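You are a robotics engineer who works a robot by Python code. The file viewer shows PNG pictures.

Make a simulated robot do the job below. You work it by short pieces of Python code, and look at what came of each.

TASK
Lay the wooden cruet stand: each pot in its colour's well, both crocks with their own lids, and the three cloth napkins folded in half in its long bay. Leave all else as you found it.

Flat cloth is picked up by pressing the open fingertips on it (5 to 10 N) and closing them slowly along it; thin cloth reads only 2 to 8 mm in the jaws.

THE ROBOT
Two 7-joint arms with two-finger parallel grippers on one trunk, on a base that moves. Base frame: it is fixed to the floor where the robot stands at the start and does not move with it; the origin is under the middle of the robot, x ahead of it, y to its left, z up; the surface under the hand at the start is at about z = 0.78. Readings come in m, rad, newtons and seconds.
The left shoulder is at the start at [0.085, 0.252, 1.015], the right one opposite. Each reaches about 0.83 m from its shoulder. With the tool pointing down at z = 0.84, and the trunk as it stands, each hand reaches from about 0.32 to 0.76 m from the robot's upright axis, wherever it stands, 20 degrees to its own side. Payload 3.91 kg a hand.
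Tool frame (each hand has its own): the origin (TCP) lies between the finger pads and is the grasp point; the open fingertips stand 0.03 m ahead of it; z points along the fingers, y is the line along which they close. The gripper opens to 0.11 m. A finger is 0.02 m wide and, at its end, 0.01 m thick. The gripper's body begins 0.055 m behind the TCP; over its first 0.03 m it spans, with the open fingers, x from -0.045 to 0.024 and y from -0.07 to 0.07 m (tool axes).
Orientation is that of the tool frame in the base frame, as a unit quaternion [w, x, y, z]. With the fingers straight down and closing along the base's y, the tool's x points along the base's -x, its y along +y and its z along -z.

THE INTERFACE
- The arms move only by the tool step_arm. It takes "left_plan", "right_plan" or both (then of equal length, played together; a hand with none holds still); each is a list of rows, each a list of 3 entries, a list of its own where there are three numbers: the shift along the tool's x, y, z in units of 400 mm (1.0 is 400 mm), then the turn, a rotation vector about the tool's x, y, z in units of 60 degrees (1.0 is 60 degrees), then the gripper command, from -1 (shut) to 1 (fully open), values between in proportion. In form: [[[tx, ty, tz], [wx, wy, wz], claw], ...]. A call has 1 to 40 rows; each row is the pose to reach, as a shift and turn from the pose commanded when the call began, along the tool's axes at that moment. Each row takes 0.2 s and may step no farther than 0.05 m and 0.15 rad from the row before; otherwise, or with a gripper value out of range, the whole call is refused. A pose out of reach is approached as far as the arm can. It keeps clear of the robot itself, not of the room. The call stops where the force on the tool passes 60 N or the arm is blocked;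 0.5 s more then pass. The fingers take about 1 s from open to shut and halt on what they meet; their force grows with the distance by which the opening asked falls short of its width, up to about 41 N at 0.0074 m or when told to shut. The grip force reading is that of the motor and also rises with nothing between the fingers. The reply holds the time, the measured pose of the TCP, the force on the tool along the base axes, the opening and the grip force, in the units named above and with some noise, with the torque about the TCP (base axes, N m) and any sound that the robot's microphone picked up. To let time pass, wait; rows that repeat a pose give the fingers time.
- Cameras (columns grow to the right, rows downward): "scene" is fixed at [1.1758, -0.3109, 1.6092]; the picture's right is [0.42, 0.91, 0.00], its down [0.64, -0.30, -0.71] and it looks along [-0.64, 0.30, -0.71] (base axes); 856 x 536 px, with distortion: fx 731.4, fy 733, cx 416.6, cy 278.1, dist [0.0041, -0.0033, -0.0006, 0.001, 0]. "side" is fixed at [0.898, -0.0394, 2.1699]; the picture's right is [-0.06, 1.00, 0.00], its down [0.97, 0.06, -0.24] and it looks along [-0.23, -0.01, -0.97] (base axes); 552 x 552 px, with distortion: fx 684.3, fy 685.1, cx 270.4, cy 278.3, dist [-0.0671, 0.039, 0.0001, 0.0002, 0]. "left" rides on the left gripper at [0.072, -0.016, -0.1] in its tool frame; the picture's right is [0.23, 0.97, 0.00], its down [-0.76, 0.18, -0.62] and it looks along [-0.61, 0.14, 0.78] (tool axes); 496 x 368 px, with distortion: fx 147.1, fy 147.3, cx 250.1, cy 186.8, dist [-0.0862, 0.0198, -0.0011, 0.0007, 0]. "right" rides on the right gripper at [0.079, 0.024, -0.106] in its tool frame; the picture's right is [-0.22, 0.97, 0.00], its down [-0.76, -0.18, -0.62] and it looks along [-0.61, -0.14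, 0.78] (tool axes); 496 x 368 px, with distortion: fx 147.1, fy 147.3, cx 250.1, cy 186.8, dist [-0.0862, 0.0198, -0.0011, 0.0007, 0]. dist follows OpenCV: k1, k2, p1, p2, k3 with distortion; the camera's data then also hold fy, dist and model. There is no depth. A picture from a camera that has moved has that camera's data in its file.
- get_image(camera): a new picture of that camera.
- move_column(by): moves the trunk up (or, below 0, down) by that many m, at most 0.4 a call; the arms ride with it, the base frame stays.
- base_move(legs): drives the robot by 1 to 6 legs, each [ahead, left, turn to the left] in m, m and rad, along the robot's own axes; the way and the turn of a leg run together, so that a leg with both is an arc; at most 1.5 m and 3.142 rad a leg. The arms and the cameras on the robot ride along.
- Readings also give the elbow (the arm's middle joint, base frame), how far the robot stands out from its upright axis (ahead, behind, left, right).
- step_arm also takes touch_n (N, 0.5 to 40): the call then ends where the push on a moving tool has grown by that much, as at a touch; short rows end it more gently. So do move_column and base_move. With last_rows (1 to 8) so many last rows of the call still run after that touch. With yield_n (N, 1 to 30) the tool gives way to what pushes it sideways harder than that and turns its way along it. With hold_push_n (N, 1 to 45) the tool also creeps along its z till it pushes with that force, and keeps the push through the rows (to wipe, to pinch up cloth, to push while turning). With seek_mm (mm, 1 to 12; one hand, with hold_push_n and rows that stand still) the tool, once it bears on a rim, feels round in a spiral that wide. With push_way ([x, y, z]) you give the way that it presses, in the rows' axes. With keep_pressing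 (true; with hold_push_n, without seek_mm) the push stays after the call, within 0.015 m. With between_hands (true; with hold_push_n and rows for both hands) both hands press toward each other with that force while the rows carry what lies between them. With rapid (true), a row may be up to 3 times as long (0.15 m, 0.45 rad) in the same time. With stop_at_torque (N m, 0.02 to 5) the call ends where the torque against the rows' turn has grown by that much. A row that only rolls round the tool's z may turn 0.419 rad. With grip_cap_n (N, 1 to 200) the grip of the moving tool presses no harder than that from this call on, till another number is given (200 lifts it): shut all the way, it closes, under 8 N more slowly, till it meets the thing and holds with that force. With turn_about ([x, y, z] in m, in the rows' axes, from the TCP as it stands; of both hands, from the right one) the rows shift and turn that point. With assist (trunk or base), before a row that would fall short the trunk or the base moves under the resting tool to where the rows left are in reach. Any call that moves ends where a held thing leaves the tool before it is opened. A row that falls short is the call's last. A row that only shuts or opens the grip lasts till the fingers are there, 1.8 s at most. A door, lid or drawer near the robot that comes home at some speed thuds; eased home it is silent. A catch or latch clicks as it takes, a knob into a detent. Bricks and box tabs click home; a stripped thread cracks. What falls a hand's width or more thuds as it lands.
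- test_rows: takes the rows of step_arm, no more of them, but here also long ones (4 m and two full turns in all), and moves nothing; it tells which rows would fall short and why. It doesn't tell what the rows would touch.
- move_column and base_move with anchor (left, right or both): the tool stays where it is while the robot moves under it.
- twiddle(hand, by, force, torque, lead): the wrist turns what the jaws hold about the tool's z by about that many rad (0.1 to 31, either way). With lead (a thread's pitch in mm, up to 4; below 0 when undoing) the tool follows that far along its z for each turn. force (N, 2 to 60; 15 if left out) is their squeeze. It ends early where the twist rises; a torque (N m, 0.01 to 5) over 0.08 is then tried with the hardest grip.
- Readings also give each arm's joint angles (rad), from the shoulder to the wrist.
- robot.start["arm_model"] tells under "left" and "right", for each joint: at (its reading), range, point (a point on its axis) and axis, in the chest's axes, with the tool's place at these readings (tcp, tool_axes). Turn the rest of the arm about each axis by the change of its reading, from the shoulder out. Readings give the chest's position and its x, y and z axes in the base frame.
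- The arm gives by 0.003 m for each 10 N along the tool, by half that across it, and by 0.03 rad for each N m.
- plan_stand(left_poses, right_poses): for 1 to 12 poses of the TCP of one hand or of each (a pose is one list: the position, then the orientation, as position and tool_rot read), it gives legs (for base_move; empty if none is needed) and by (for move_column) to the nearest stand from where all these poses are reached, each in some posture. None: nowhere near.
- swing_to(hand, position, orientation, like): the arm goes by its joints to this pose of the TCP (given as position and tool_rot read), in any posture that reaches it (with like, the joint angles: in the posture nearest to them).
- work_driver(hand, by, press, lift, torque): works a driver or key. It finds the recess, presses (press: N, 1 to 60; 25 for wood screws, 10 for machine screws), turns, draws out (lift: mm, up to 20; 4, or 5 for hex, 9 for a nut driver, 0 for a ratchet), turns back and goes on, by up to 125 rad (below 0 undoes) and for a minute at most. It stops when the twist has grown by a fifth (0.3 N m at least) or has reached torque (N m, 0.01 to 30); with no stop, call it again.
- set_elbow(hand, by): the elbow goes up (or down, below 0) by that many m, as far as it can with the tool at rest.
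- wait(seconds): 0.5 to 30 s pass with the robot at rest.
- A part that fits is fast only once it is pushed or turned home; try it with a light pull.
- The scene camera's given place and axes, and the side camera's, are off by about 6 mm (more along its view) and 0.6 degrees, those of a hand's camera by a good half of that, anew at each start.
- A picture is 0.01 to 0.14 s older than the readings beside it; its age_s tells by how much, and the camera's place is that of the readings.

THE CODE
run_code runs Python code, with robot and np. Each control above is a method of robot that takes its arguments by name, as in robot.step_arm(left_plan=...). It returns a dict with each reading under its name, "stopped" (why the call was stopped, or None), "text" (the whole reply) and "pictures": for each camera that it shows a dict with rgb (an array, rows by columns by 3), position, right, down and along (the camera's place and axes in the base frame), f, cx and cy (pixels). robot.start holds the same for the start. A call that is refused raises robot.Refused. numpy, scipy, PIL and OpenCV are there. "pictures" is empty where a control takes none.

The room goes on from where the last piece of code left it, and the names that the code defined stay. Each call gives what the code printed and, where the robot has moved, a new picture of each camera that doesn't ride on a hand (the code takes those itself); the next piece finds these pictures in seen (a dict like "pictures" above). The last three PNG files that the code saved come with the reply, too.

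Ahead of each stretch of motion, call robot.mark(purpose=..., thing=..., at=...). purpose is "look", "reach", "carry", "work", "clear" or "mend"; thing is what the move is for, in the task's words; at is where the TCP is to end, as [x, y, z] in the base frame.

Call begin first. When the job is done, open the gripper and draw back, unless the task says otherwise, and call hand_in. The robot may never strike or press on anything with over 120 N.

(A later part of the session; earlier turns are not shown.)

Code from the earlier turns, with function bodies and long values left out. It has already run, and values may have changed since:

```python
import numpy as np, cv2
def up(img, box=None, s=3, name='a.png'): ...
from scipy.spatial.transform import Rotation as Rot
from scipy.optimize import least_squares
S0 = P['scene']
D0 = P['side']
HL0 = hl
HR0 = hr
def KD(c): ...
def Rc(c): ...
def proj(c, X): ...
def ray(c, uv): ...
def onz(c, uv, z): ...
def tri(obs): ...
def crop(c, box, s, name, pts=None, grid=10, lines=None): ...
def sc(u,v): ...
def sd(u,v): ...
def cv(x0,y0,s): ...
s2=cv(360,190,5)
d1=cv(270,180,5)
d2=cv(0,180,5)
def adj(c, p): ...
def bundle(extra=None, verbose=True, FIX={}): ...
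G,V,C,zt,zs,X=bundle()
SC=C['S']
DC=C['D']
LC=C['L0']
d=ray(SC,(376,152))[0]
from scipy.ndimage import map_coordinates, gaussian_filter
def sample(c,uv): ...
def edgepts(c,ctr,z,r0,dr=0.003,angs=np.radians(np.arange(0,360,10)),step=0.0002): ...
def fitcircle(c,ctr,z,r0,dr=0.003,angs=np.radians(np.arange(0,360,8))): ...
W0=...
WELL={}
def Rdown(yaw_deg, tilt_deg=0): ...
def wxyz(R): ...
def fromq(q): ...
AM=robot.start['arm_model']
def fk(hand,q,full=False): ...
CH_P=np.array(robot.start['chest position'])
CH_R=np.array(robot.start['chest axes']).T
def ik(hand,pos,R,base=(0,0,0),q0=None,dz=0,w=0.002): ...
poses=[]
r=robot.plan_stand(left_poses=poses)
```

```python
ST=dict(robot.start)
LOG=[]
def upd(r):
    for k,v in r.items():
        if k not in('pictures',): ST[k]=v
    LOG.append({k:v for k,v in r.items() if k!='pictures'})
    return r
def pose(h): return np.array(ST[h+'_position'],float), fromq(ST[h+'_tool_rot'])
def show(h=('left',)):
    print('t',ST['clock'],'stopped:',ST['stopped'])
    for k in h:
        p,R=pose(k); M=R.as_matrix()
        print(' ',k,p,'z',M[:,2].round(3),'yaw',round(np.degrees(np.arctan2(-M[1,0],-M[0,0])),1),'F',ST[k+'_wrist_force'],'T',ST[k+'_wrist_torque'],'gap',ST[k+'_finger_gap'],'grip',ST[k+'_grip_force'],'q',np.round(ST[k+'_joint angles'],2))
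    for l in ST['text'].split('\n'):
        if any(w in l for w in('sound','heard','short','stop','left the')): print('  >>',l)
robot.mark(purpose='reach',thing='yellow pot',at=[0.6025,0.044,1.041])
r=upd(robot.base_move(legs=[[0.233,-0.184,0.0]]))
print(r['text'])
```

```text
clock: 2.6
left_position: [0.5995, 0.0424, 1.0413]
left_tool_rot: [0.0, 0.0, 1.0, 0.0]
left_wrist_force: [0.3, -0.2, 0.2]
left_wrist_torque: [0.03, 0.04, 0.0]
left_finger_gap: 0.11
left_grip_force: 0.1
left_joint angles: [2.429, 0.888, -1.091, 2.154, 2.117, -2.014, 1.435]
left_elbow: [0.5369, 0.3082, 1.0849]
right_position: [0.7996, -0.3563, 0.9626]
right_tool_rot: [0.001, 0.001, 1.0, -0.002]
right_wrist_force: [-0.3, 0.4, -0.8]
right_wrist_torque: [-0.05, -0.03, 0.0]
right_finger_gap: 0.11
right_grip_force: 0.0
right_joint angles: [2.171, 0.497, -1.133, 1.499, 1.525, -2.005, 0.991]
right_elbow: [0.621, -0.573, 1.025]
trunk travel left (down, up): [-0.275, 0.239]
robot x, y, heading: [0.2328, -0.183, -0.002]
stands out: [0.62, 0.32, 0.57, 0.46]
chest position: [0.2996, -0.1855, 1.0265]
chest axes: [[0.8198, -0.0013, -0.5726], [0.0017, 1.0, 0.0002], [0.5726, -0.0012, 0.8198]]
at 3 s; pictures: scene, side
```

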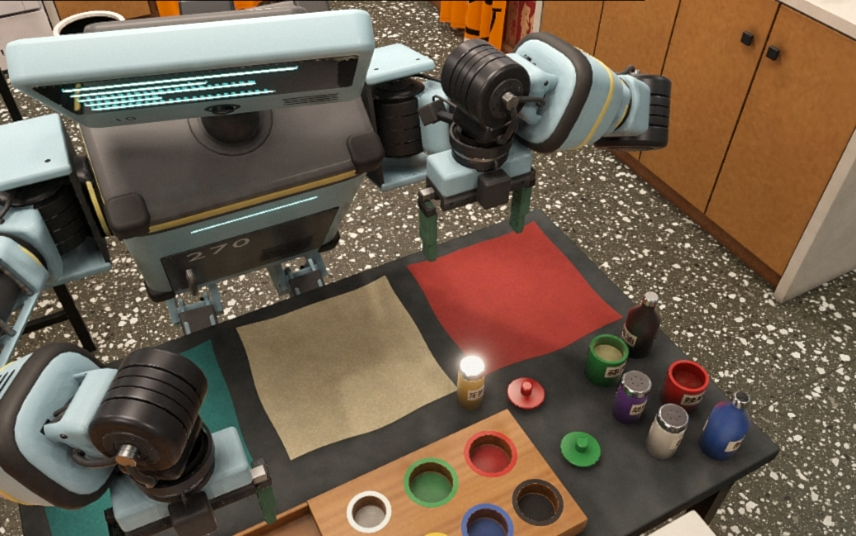

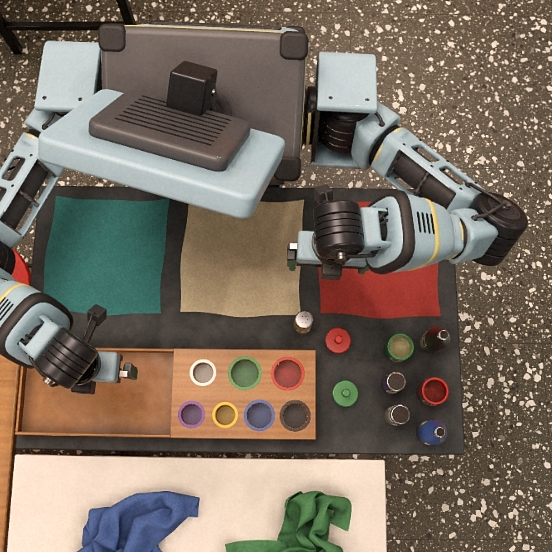

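```python
def shot(h):
    c=robot.get_image(camera=h)['pictures'][h]
    c=dict(c); c['tcp'],c['R']=pose(h)
    return c
def hcam(c,h='left'): return adj(c,G['L' if h=='left' else 'R'])
def blend(pts,rad=0.04,n=24):
    pts=[np.array(p,float) for p in pts]
    if np.isscalar(rad): rad=[rad]*(len(pts)-2)
    out=[pts[0]]
    for i in range(1,len(pts)-1):
        a,b,c=pts[i-1],pts[i],pts[i+1]
        la,lc=np.linalg.norm(a-b),np.linalg.norm(c-b)
        if la<1e-6 or lc<1e-6: continue
        ra=min(rad[i-1],la*(1 if i==1 else .5)); rc=min(rad[i-1],lc*(1 if i==len(pts)-2 else .5))
        p0=b+(a-b)/la*ra; p2=b+(c-b)/lc*rc
        for t in np.linspace(0,1,n): out.append((1-t)**2*p0+2*t*(1-t)*b+t*t*p2)
    out.append(pts[-1]); return np.array(out)
def prof(n,a=0.3,b=0.3):
    t=np.linspace(0,1,401); v=np.minimum(1,np.minimum((t+0.01)/a,(1.01-t)/b)); v=np.sin(v*np.pi/2)
    s=np.r_[0,np.cumsum((v[1:]+v[:-1])/2)]; s/=s[-1]
    return np.interp(np.arange(1,n+1)/n,t,s)
def sstep(x,a,b):
    u=np.clip((x-a)/max(b-a,1e-6),0,1); return u*u*(3-2*u)
def traj(h,wps,R1=None,gap=None,rad=0.04,vmax=0.042,rspan=(0,1),gspan=(0,0.8),n=None,start=None,nmin=2,wmax=0.135):
    p0,R0=pose(h) if start is None else start[:2]
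    g0=GAP[h] if start is None else start[2]
    if R1 is None: R1=R0
    if gap is None: gap=g0
    poly=blend([p0]+list(wps),rad); s=np.r_[0,np.cumsum(np.linalg.norm(np.diff(poly,axis=0),axis=1))]
    L=s[-1]; rv=(R1*R0.inv()).as_rotvec()
    for m in ([n] if n else range(nmin,200)):
        f=prof(m); ps=np.stack([np.interp(f*L,s,poly[:,k]) for k in range(3)],1)
        tt=np.arange(1,m+1)/m
        fr=sstep(tt,*rspan); fg=sstep(tt,*gspan)
        if n or (np.max(np.diff(np.r_[0,f]))*L<=vmax and np.max(np.diff(np.r_[0,fr]))*np.linalg.norm(rv)<=wmax): break
    return [(ps[i],Rot.from_rotvec(rv*fr[i])*R0,g0+(gap-g0)*fg[i]) for i in range(m)]
GAP={'left':0.11,'right':0.11}
def rows(h,T):
    p0,R0=pose(h)
    return [[(R0.inv().apply(p-p0)/0.4).tolist(),((R0.inv()*R).as_rotvec()/(np.pi/3)).tolist(),float(np.clip(g/0.055-1,-1,1))] for p,R,g in T]
def go(left=None,right=None,test=False,**kw):
    a={}
    if left is not None: a['left_plan']=rows('left',left)
    if right is not None: a['right_plan']=rows('right',right)
    if test:
        r=robot.test_rows(**a); print('TEST',r['text']); return r
    r=upd(robot.step_arm(**a,**kw))
    if left is not None: GAP['left']=left[-1][2]
    if right is not None: GAP['right']=right[-1][2]
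    show([h for h,T in (('left',left),('right',right)) if T is not None])
    return r
HL1=shot('left'); HR1=shot('right')
def circ(ctr,z,r,n=40): return np.array([[ctr[0]+r*np.cos(a),ctr[1]+r*np.sin(a),z] for a in np.linspace(0,2*np.pi,n,endpoint=False)])
WR=dict(red=.0335,green=.0335,white=.0264,purple=.0265,yellow=.0252,blue=.0304,black=.0304)
def model_pts():
    return np.vstack([circ(WELL[k],zs,WR[k]) for k in WELL]+[np.array([X[k] for k in X])])
crop(HL1,(0,0,496,260),3,'a.png',proj(hcam(HL1),model_pts()),grid=20)
crop(HR1,(0,0,496,260),3,'b.png',proj(hcam(HR1,'right'),model_pts()),grid=20)
TL=traj('left',[(0.667,0.0098,0.96),(0.667,0.0098,0.905)],Rdown(0),gap=0.065,rad=0.06)
TR=traj('right',[(0.63,-0.53,0.955)],Rdown(0),n=12)
TL=traj('left',[(0.667,0.0098,0.96),(0.667,0.0098,0.905)],Rdown(0),gap=0.065,rad=0.06,n=12)
go(TL,TR,test=True)
```

```text
TEST every row is in reach
at 3 s; pictures: scene, side, a.png, b.png
```

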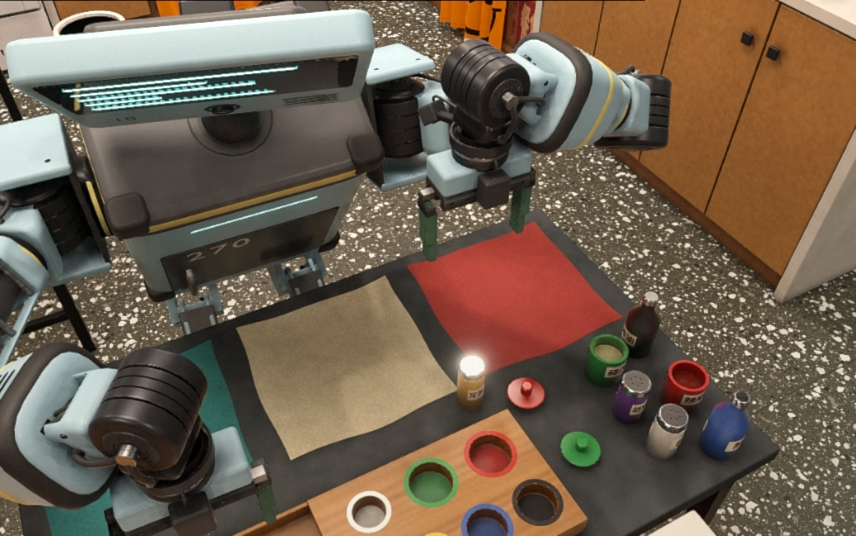

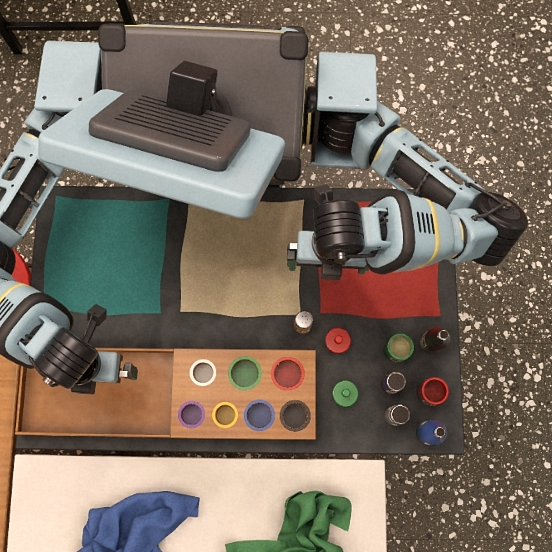

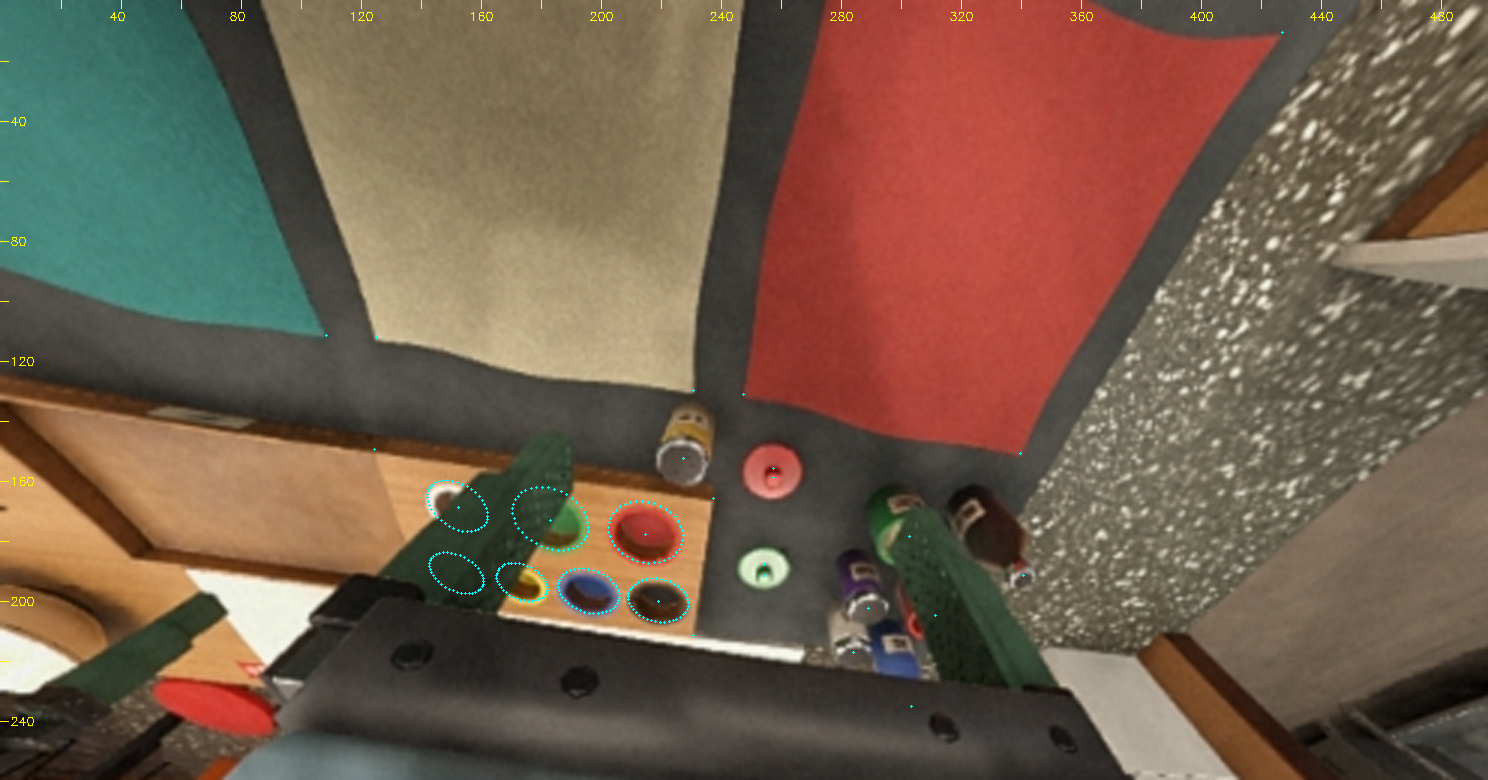

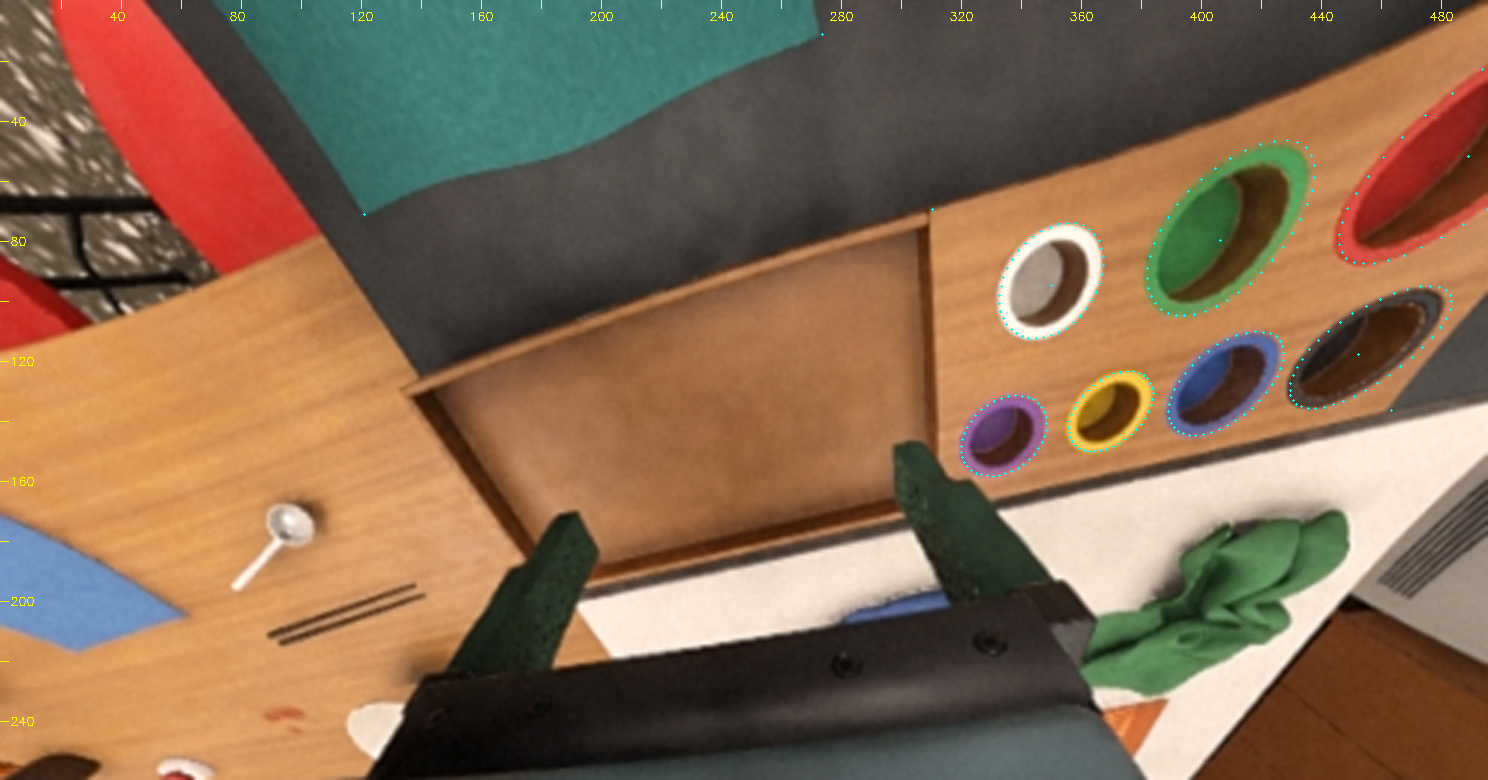

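```python
robot.mark(purpose='reach',thing='yellow pot',at=[0.667,0.0098,0.905])
go(TL,TR)
HL2=shot('left')
c=hcam(HL2)
p,R=pose('left')
tips=[p+R.apply([sx*0.01,sy*(ST['left_finger_gap']/2+t),0.03]) for sx in(-1,1) for sy in(-1,1) for t in (0,0.01)]
pts=np.vstack([model_pts(),circ(X['yellow_top'],X['yellow_top'][2],0.0165),circ(X['yellow_top'],zt,0.0165),tips])
crop(HL2,(100,60,400,250),5,'a.png',proj(c,pts),grid=10)
```

```text
t 5.3 stopped: None
  left [0.6667 0.0102 0.9049] z [ 0.002 -0.002 -1.   ] yaw 0.1 F [0.1, 0.2, 0.2] T [-0.03, 0.0, 0.0] gap 0.0655 grip 0.1 q [ 2.31  0.85 -1.46  2.13  1.75 -1.7   1.3 ]
  right [ 0.6295 -0.5296  0.9552] z [ 0.  0. -1.] yaw -0.1 F [-0.3, 0.0, -0.1] T [0.0, -0.03, -0.01] gap 0.11 grip 0.0 q [ 2.37  1.28 -1.34  2.17  1.86 -1.88  0.95]
at 5 s; pictures: scene, side, a.png
```

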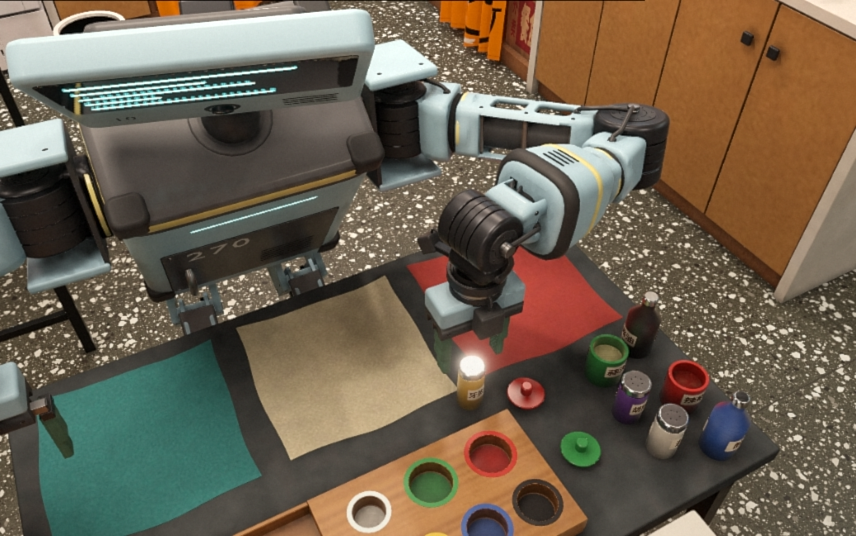

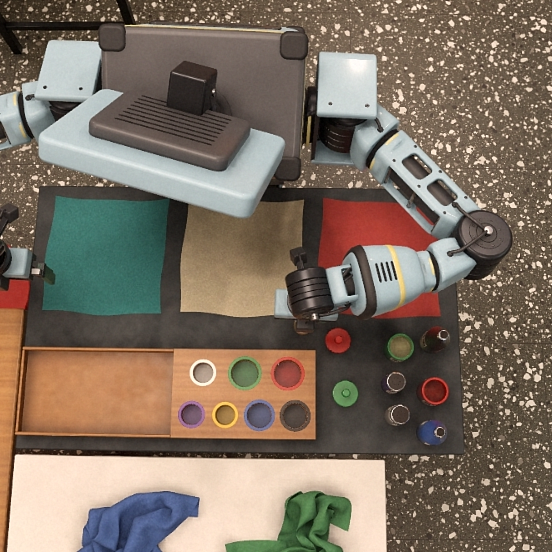

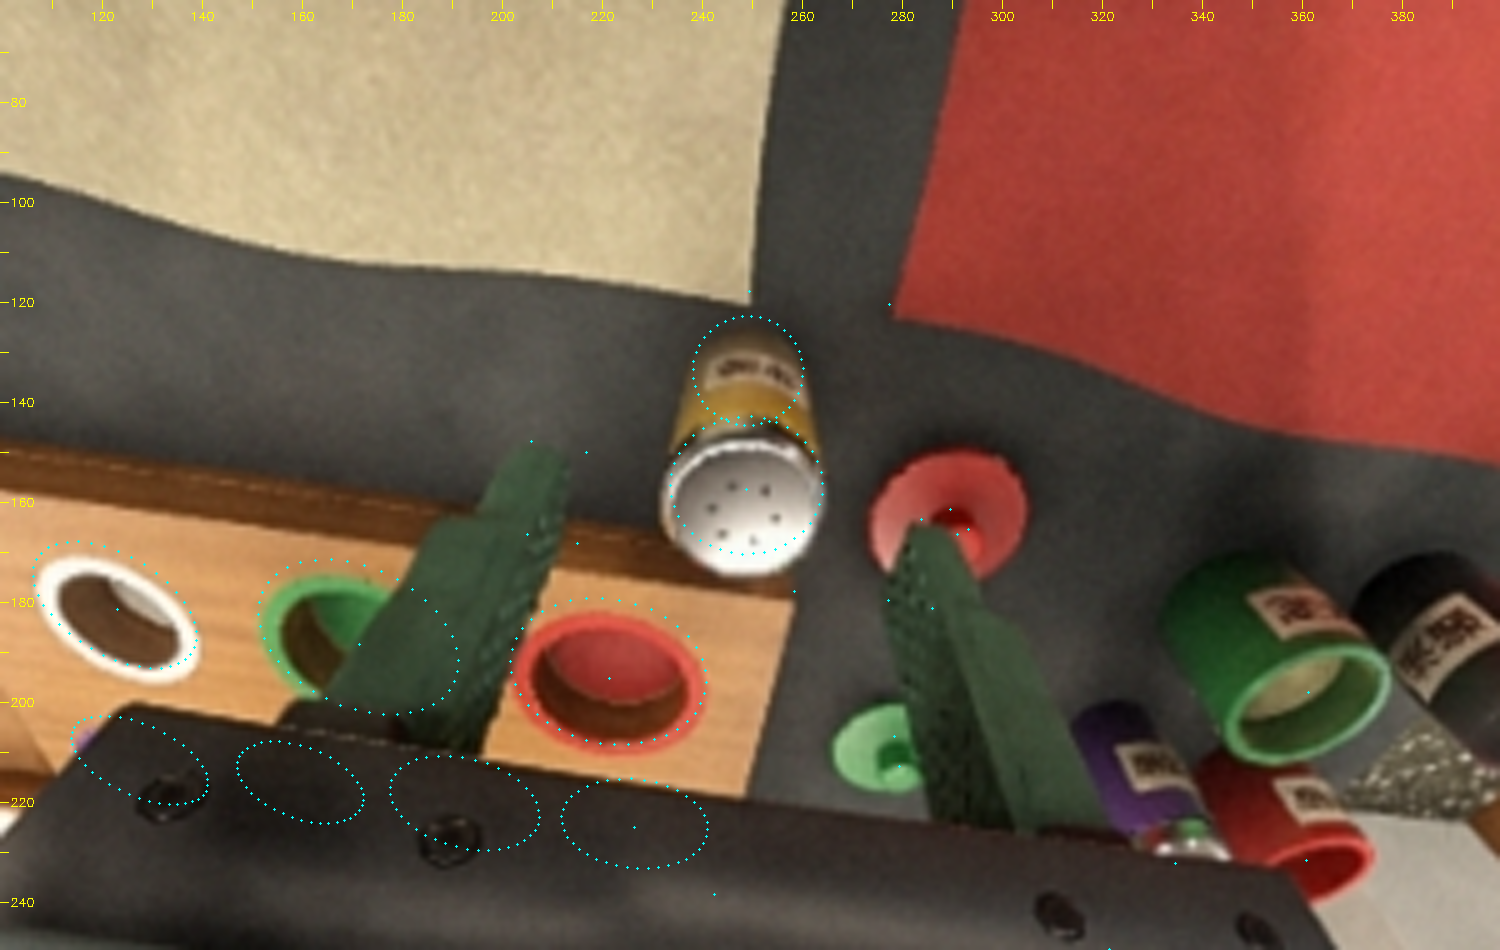

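```python
# edge model of the scene
def napkin_outline(cam,key):
    a,b,c_,d=[X[key+'_'+s][:2] for s in('nr','nl','fl','fr')]
    out=[]
    ctr=(a+b+c_+d)/4
    for p,q in((a,b),(b,c_),(c_,d),(d,a)):
        t=(q-p)/np.linalg.norm(q-p); n=np.array([t[1],-t[0]]); 
        if n@(p-ctr)<0: n=-n
        e=[]
        for s in np.linspace(0.04,0.96,24):
            m=p+(q-p)*s; ds=np.arange(-0.012,0.014,0.0003)
            P3=np.c_[m+ds[:,None]*n,np.full(len(ds),zt)]
            uv=proj(cam,P3)
            if uv[:,1].max()>cam['rgb'].shape[0]-2: e.append([np.nan]*2); continue
            col=sample(cam,uv); g=np.linalg.norm(np.gradient(gaussian_filter(col,(2,0)),axis=0),axis=1)
            e.append(m+ds[np.argmax(g)]*n)
        out.append(np.array(e))
    return out
SC1=dict(SC); SC1['rgb']=seen['scene']['rgb']; DC1=dict(DC); DC1['rgb']=seen['side']['rgb']
NAP={}
EDGES={}
for key in('teal','beige','red'):
    os_=[napkin_outline(c_,key) for c_ in (SC,DC,DC1 if key!='red' else DC)]
    o=[np.nanmedian(np.array([o_[i] for o_ in os_]),0) for i in range(4)]
    NAP[key]=o
    P_=[];N_=[]
    for e in o:
        t=np.gradient(gaussian_filter(e,(1.2,0),mode='nearest'),axis=0); t/=np.linalg.norm(t,axis=1,keepdims=True)
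        P_.append(np.c_[e,np.full(len(e),zt)]); N_.append(np.c_[t,np.zeros(len(e))])
    EDGES['nap_'+key]=(np.vstack(P_),np.vstack(N_))
def circ_e(ctr,z,r,n=40):
    a=np.linspace(0,2*np.pi,n,endpoint=False)
    return circ(ctr,z,r,n),np.c_[-np.sin(a),np.cos(a),0*a]
for k in WELL: EDGES['w_'+k]=circ_e(WELL[k],zs,WR[k])
def line_e(a,b,n):
    a=np.array(a);b=np.array(b); return a+(b-a)*np.linspace(0.03,0.97,n)[:,None], np.tile((b-a)/np.linalg.norm(b-a),(n,1))
POT={ # centre, radius, height
 'yellow':[np.array([0.6667,0.0097]),0.017,0.075],'purple':[np.array([0.7771,0.1911]),0.0185,0.072],'white':[np.array([0.8387,0.2009]),0.0185,0.072],
 'green':[np.array([0.7067,0.2026]),0.026,0.054],'red':[np.array([0.789,0.2713]),0.026,0.054],'black':[np.array([0.687,0.2738]),0.0228,0.107],'blue':[np.array([0.8685,0.2688]),0.0228,0.107]}
POTZ={k:zt for k in POT}
def finger_mask(c,gap,h='left',grow=3):
    # mask of the gripper in the hand picture (True = free)
    cc=hcam(c,h); m=np.zeros(c['rgb'].shape[:2],np.uint8)
    def box(x0,x1,y0,y1,z0,z1):
        g=np.array([[x,y,z] for x in np.linspace(x0,x1,4) for y in np.linspace(y0,y1,8) for z in np.linspace(z0,z1,6)])
        uv=proj(cc,c['tcp']+c['R'].apply(g)); cv2.fillConvexPoly(m,cv2.convexHull(np.clip(uv,-600,1200).astype(np.int32)),1)
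    for s in(-1,1):
        box(-.011,.011,s*(gap/2),s*(gap/2+.012),0.0,0.031); box(-.012,.012,s*(gap/2),s*(gap/2+.02),-0.055,0.008)
        box(-.015,.017,s*(gap/2-0.002),s*(gap/2+.025),-0.07,-0.048)
    box(-.045,.024,-.072,.072,-0.085,-0.055)
    m[240:]=1
    return cv2.dilate(m,np.ones((2*grow+1,2*grow+1),np.uint8))==0
def hidden(cam,P3,cyls):
    o=cam['position']; vis=np.ones(len(P3),bool)
    for ctr,r,z0,z1 in cyls:
        for z in np.linspace(z0,z1,14):
            t=(z-o[2])/(P3[:,2]-o[2]); q=o+(P3-o)*t[:,None]
            vis&=~((t<0.999)&(t>0)&(np.linalg.norm(q[:,:2]-ctr[:2],axis=1)<r))
    return ~vis
def find_edges(cam,P3,T3,sr,step=0.2):
    uv=proj(cam,P3); t=proj(cam,P3+T3*0.001)-uv; t/=np.linalg.norm(t,axis=1,keepdims=True); n=np.c_[t[:,1],-t[:,0]]
    ds=np.arange(-sr,sr+1e-6,step)
    col=sample(cam,(uv[:,None]+ds[None,:,None]*n[:,None]).reshape(-1,2)).reshape(len(uv),len(ds),3)
    g=np.linalg.norm(np.gradient(gaussian_filter(col,(0,2,0),mode='nearest'),step,axis=1),axis=2)
    j=np.argmax(g*np.exp(-0.5*(ds/(sr*0.9))**2),1); 
    for it in range(6):
        i=np.arange(len(j)); jl=np.clip(j-1,0,len(ds)-1); jr=np.clip(j+1,0,len(ds)-1)
        j=np.where(g[i,jl]>g[i,j],jl,np.where(g[i,jr]>g[i,j],jr,j))
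    ok=(j>1)&(j<len(ds)-2)&(g[np.arange(len(j)),j]>7)
    return uv+ds[j][:,None]*n,n,ok
def pnp(c,gap,h='left',keys=None,held=None,off=(0,0,0),srs=(5,3,2,1.6),rot_sd=0.004,name=None,box=(100,40,400,240),verbose=True,extra_pts=None):
    c0=hcam(c,h); free=finger_mask(c,gap,h)
    keys=keys or list(EDGES)
    P3=np.vstack([EDGES[k][0] for k in keys]); T3=np.vstack([EDGES[k][1] for k in keys])
    cy=[(POT[k][0],POT[k][1]+0.004,POTZ[k],POTZ[k]+POT[k][2]+0.003) for k in POT if not(held and held[0]==k)]
    if held: cy.append(held[1])
    def mk(x):
        d=adj(c0,np.r_[x[:3],0,0,0]); d['position']=c0['position']+x[3:]; return d
    x=np.r_[0,0,0,off]
    for sr in srs:
        cam=mk(x); uv=proj(cam,P3); dep=(P3-cam['position'])@cam['along']/np.linalg.norm(P3-cam['position'],axis=1)
        ok=(dep>0.5)&(uv[:,0]>6)&(uv[:,0]<489)&(uv[:,1]>6)&(uv[:,1]<360)
        ok[ok]&=free[uv[ok,1].astype(int),uv[ok,0].astype(int)]
        ok&=~hidden(cam,P3,cy)
        # napkin edges hidden behind the stand are dropped by the robust loss
        e,n,good=find_edges(cam,P3[ok],T3[ok],sr); Pk=P3[ok][good]; e=e[good]; n=n[good]
        s=least_squares(lambda x:np.r_[((proj(mk(x),Pk)-e)*n).sum(1)/0.4,x[:3]/rot_sd*2,x[3:]/0.005],x,loss='cauchy',f_scale=1.5,x_scale=0.01); x=s.x
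    cam=mk(x); rr=((proj(cam,Pk)-e)*n).sum(1)
    if verbose: print('pnp n',len(rr),'med',round(np.median(np.abs(rr)),2),'rot deg',np.degrees(x[:3]).round(2),'shift mm',(x[3:]*1000).round(1))
    if name: crop(c,box,5,name,np.vstack([proj(cam,Pk)]+([proj(cam,extra_pts)] if extra_pts is not None else [])))
    return cam,x
c1,x1=pnp(HL1,0.11,name='a.png',box=(60,0,400,240))
c2,x2=pnp(HL2,0.0655,name='b.png',off=(-0.003,0,0),extra_pts=np.vstack([circ(POT['yellow'][0],zt+0.075,0.0165),circ(POT['yellow'][0],zt,0.0165)]))
c3,x3=pnp(HR1,0.11,'right')
HL0['tcp'],HL0['R']=np.array(robot.start['left_position']),fromq(robot.start['left_tool_rot'])
HR0['tcp'],HR0['R']=np.array(robot.start['right_position']),fromq(robot.start['right_tool_rot'])
pnp(HL0,0.11); pnp(HR0,0.11,'right')
print(fitcircle(c2,POT['yellow'][0],zt+0.075,0.016,0.003))
```

```text
pnp n 266 med 0.19 rot deg [-0.48  0.03 -0.02] shift mm [ 1.2  0.4 -1.4]
pnp n 137 med 0.2 rot deg [-0.12  0.1  -0.19] shift mm [-2.6 -0.6 -2. ]
pnp n 260 med 0.07 rot deg [-0.07 -0.18 -0.06] shift mm [-0.2 -0.5  0.6]
pnp n 169 med 0.18 rot deg [-0.07  0.05  0.01] shift mm [-1.2 -0.1 -1. ]
pnp n 182 med 0.2 rot deg [-0.04 -0.19 -0.03] shift mm [ 0.5 -0.3  1.3]
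(array([0.6684, 0.0098]), np.float64(0.016579502916802116), np.float64(0.0007895985393319622), 45)
at 5 s; pictures: a.png, b.png
```

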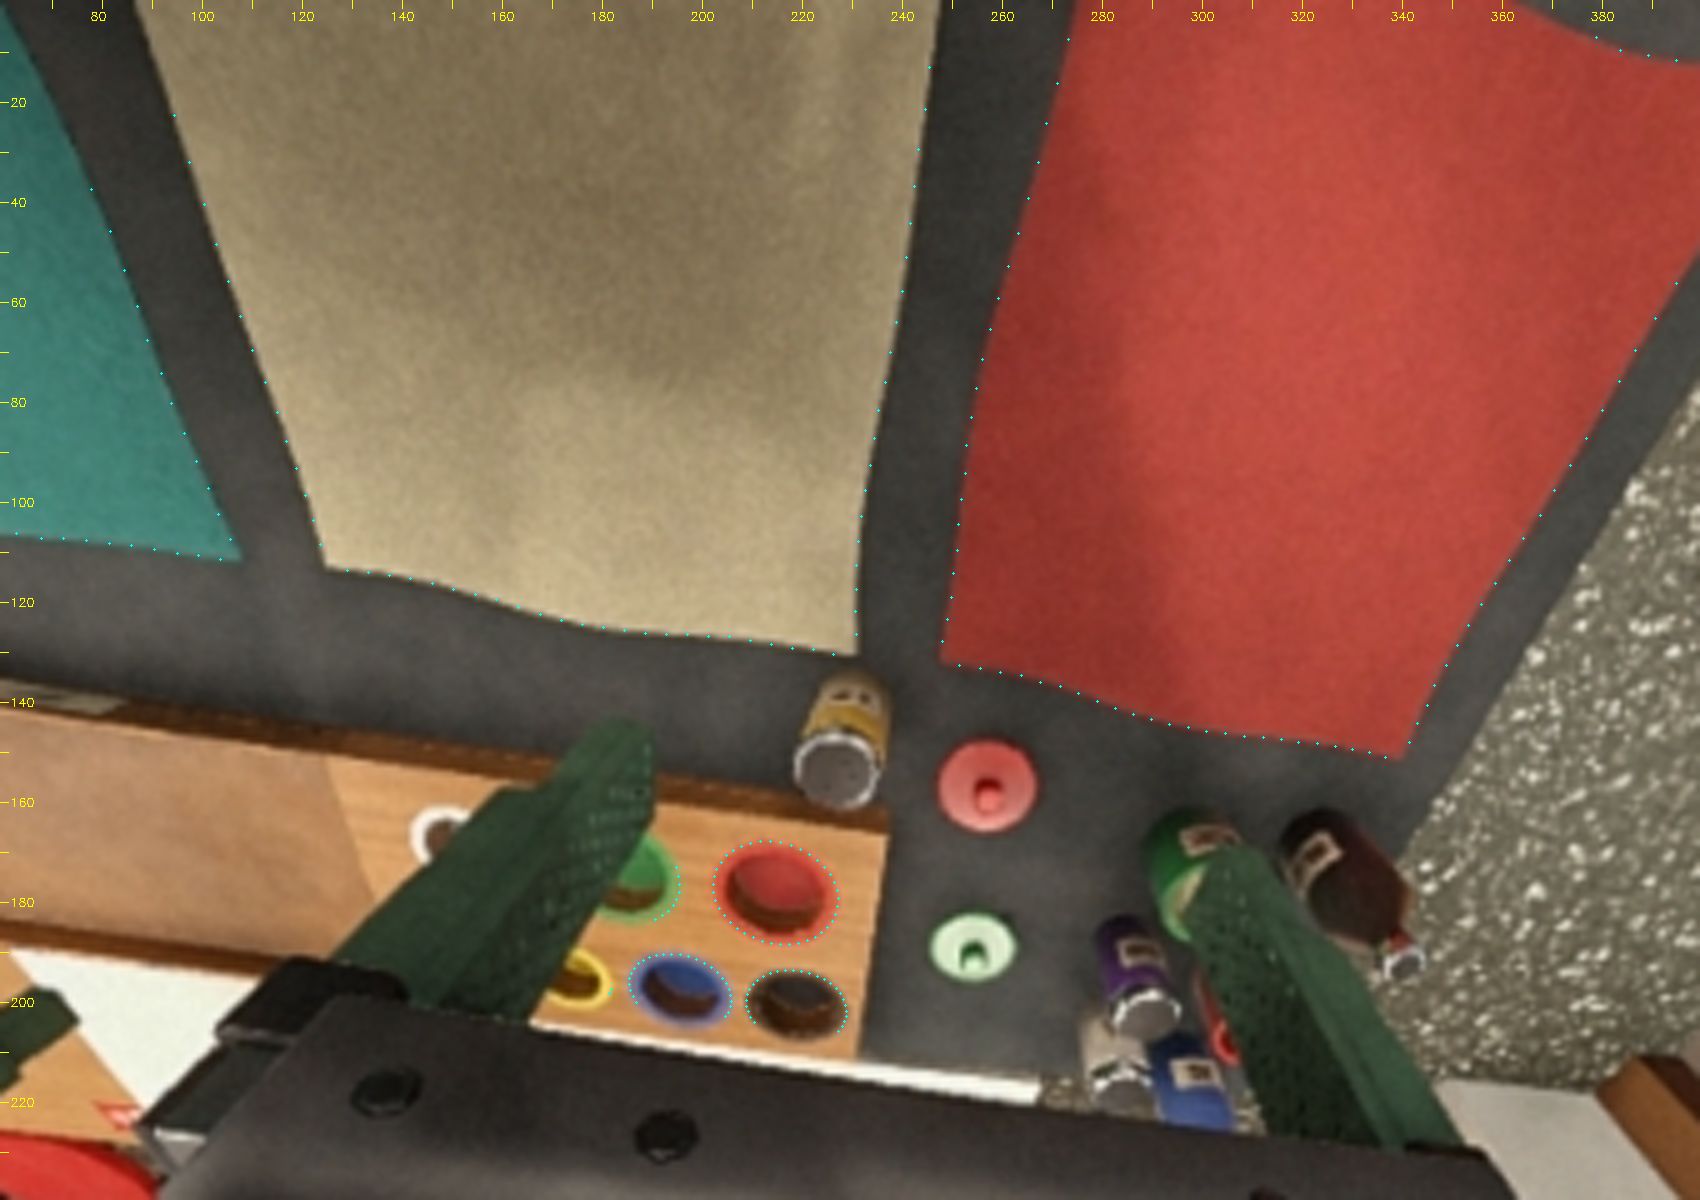

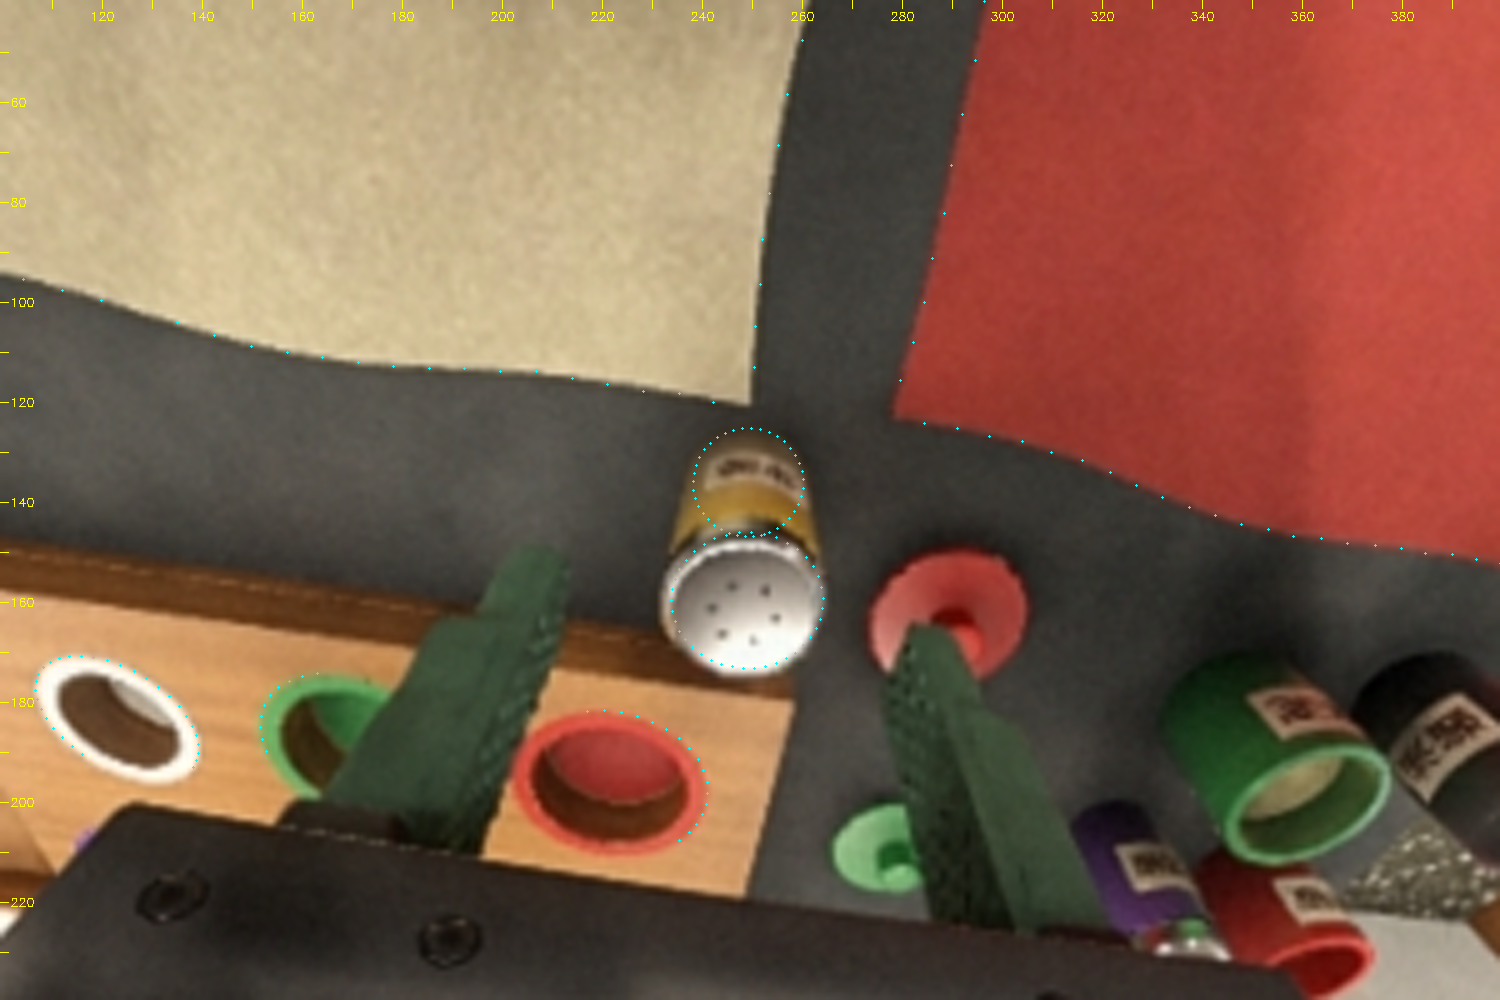

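```python
print('yellow top',tri([(SC,np.array(s2(562,880))),(DC,np.array(d1(171,697))),(c2,np.array((249.1,162.2)))]))
def tool_pt(c,uv,zt_=0.03,h='left'):
    cc=hcam(c,h); o=c['R'].inv().apply(cc['position']-c['tcp']); d=c['R'].inv().apply(ray(cc,uv))
    return o+d*((zt_-o[2])/d[:,2])[:,None]
print(tool_pt(HL2,[(213.6,150.6),(281.8,164.2)]))
print(tool_pt(HL1,[(190.2,145.2),(303.7,168.8)]))
print(tool_pt(HR0,[(191.8,169.8),(297.8,148)],h='right'))
def true_tcp(c,cam,h='left'):
    c0=hcam(c,h); dR=Rc(cam).T@Rc(c0)
    return cam['position']+dR@(c['tcp']-c0['position']), Rot.from_matrix(dR)*c['R']
pt,Rt=true_tcp(HL2,c2); print(pt,Rt.as_matrix()[:,2])
crop(HL2,(170,130,330,230),10,'a.png')
crop(HL1,(130,120,350,240),7,'b.png')
```

```text
yellow top (array([0.6675, 0.0098, 0.8584]), [array([-0. , -0.4]), array([0.1, 0.3]), array([-0.2, -0.4])])
[[ 0.0088 -0.0356  0.03  ]
 [ 0.0087  0.0311  0.03  ]]
[[ 0.0089 -0.0582  0.03  ]
 [ 0.0082  0.0537  0.03  ]]
[[ 0.0101 -0.0553  0.03  ]
 [ 0.0098  0.0587  0.03  ]]
[0.664  0.0093 0.9027] [-0.0002 -0.0018 -1.    ]
at 5 s; pictures: a.png, b.png
```

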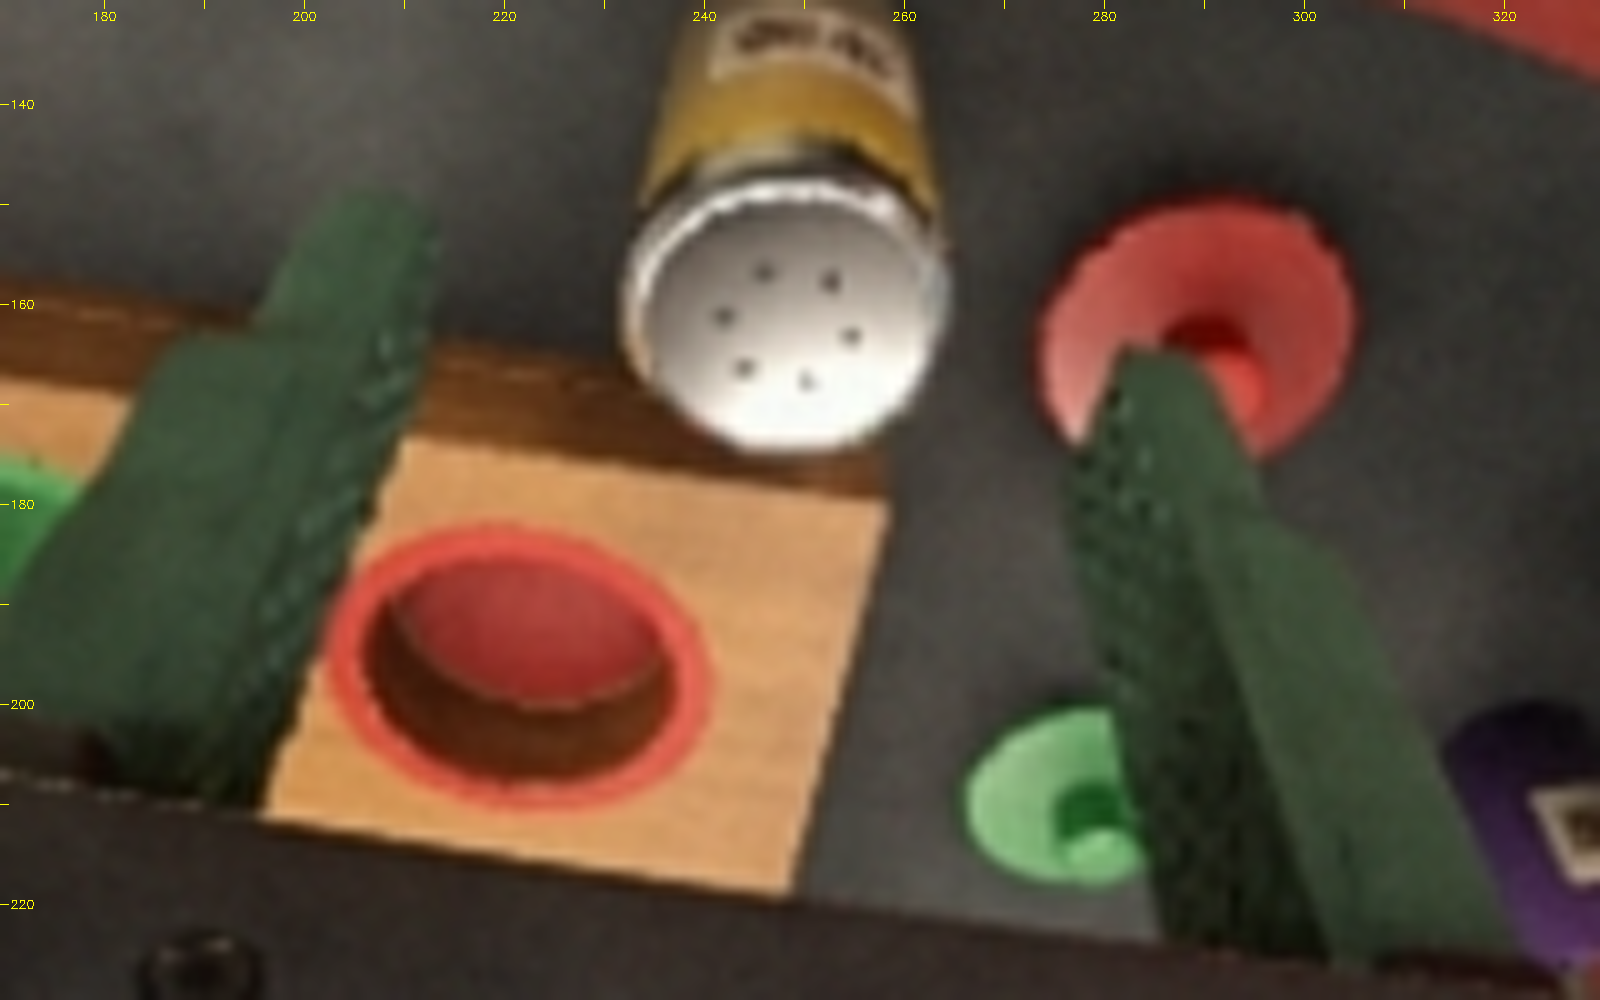

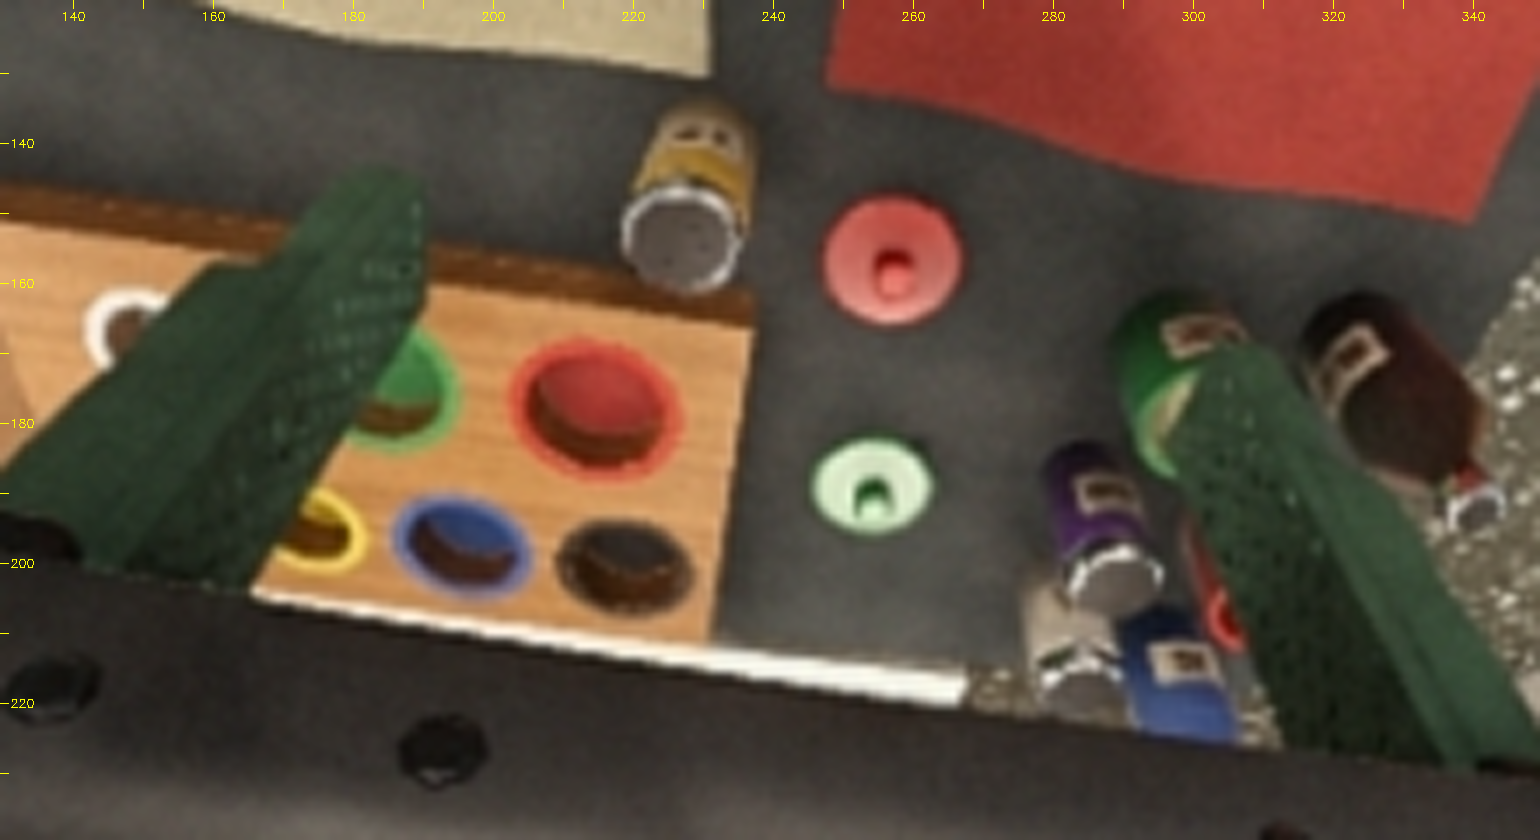

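```python
MOUNT={'left':np.array([0.0006,0.0023,0.001]),'right':np.array([-0.001,-0.0017,0.002])}
def hcam(c,h='left'):
    d=adj(c,G['L' if h=='left' else 'R']); d['position']=d['position']+c['R'].apply(MOUNT[h]); return d
pt,Rt=true_tcp(HL2,c2); err=pt-HL2['tcp']; print('true-told',err)
POT['yellow'][0]=np.array([0.6673,0.0098]); POT['yellow'][2]=0.077
def grip_at(h,target,R,cap=20,via=None,gap=None,vmax=0.025):
    p0,_=pose(h)
    wps=[np.r_[target[:2],p0[2]-0.012] if via is None else via,target]
    T=traj(h,wps,R,gap=gap,rad=0.012,vmax=vmax,nmin=4,rspan=(0,0.5))
    T.append((T[-1][0],T[-1][1],T[-1][2]))
    T.append((T[-1][0],T[-1][1],0.0))
    return go(**{h:T},grip_cap_n=cap)
tg=np.r_[POT['yellow'][0],zt+0.036+0.03]-err
robot.mark(purpose='reach',thing='yellow pot',at=tg.tolist())
grip_at('left',tg,Rdown(0))
HG=shot('left')
cg,xg=pnp(HG,ST['left_finger_gap'],off=err,name='a.png',extra_pts=np.vstack([circ(POT['yellow'][0],zt+0.077,0.0165),circ(POT['yellow'][0],zt,0.017)]),box=(100,60,400,260))
print(true_tcp(HG,cg)[0])
```

```text
true-told [-0.0021 -0.0032 -0.0011]
t 7.9 stopped: None
  left [0.6694 0.0125 0.849 ] z [ 0.  0. -1.] yaw -0.3 F [-0.1, -0.3, -0.2] T [0.05, -0.03, -0.01] gap 0.0354 grip 19.1 q [ 2.22  0.86 -1.54  2.15  1.63 -1.61  1.29]
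pnp n 73 med 0.24 rot deg [-0.05 -0.04 -0.15] shift mm [-1.9 -2.8 -1.7]
[0.6674 0.0097 0.8472]
at 8 s; pictures: scene, side, a.png
```

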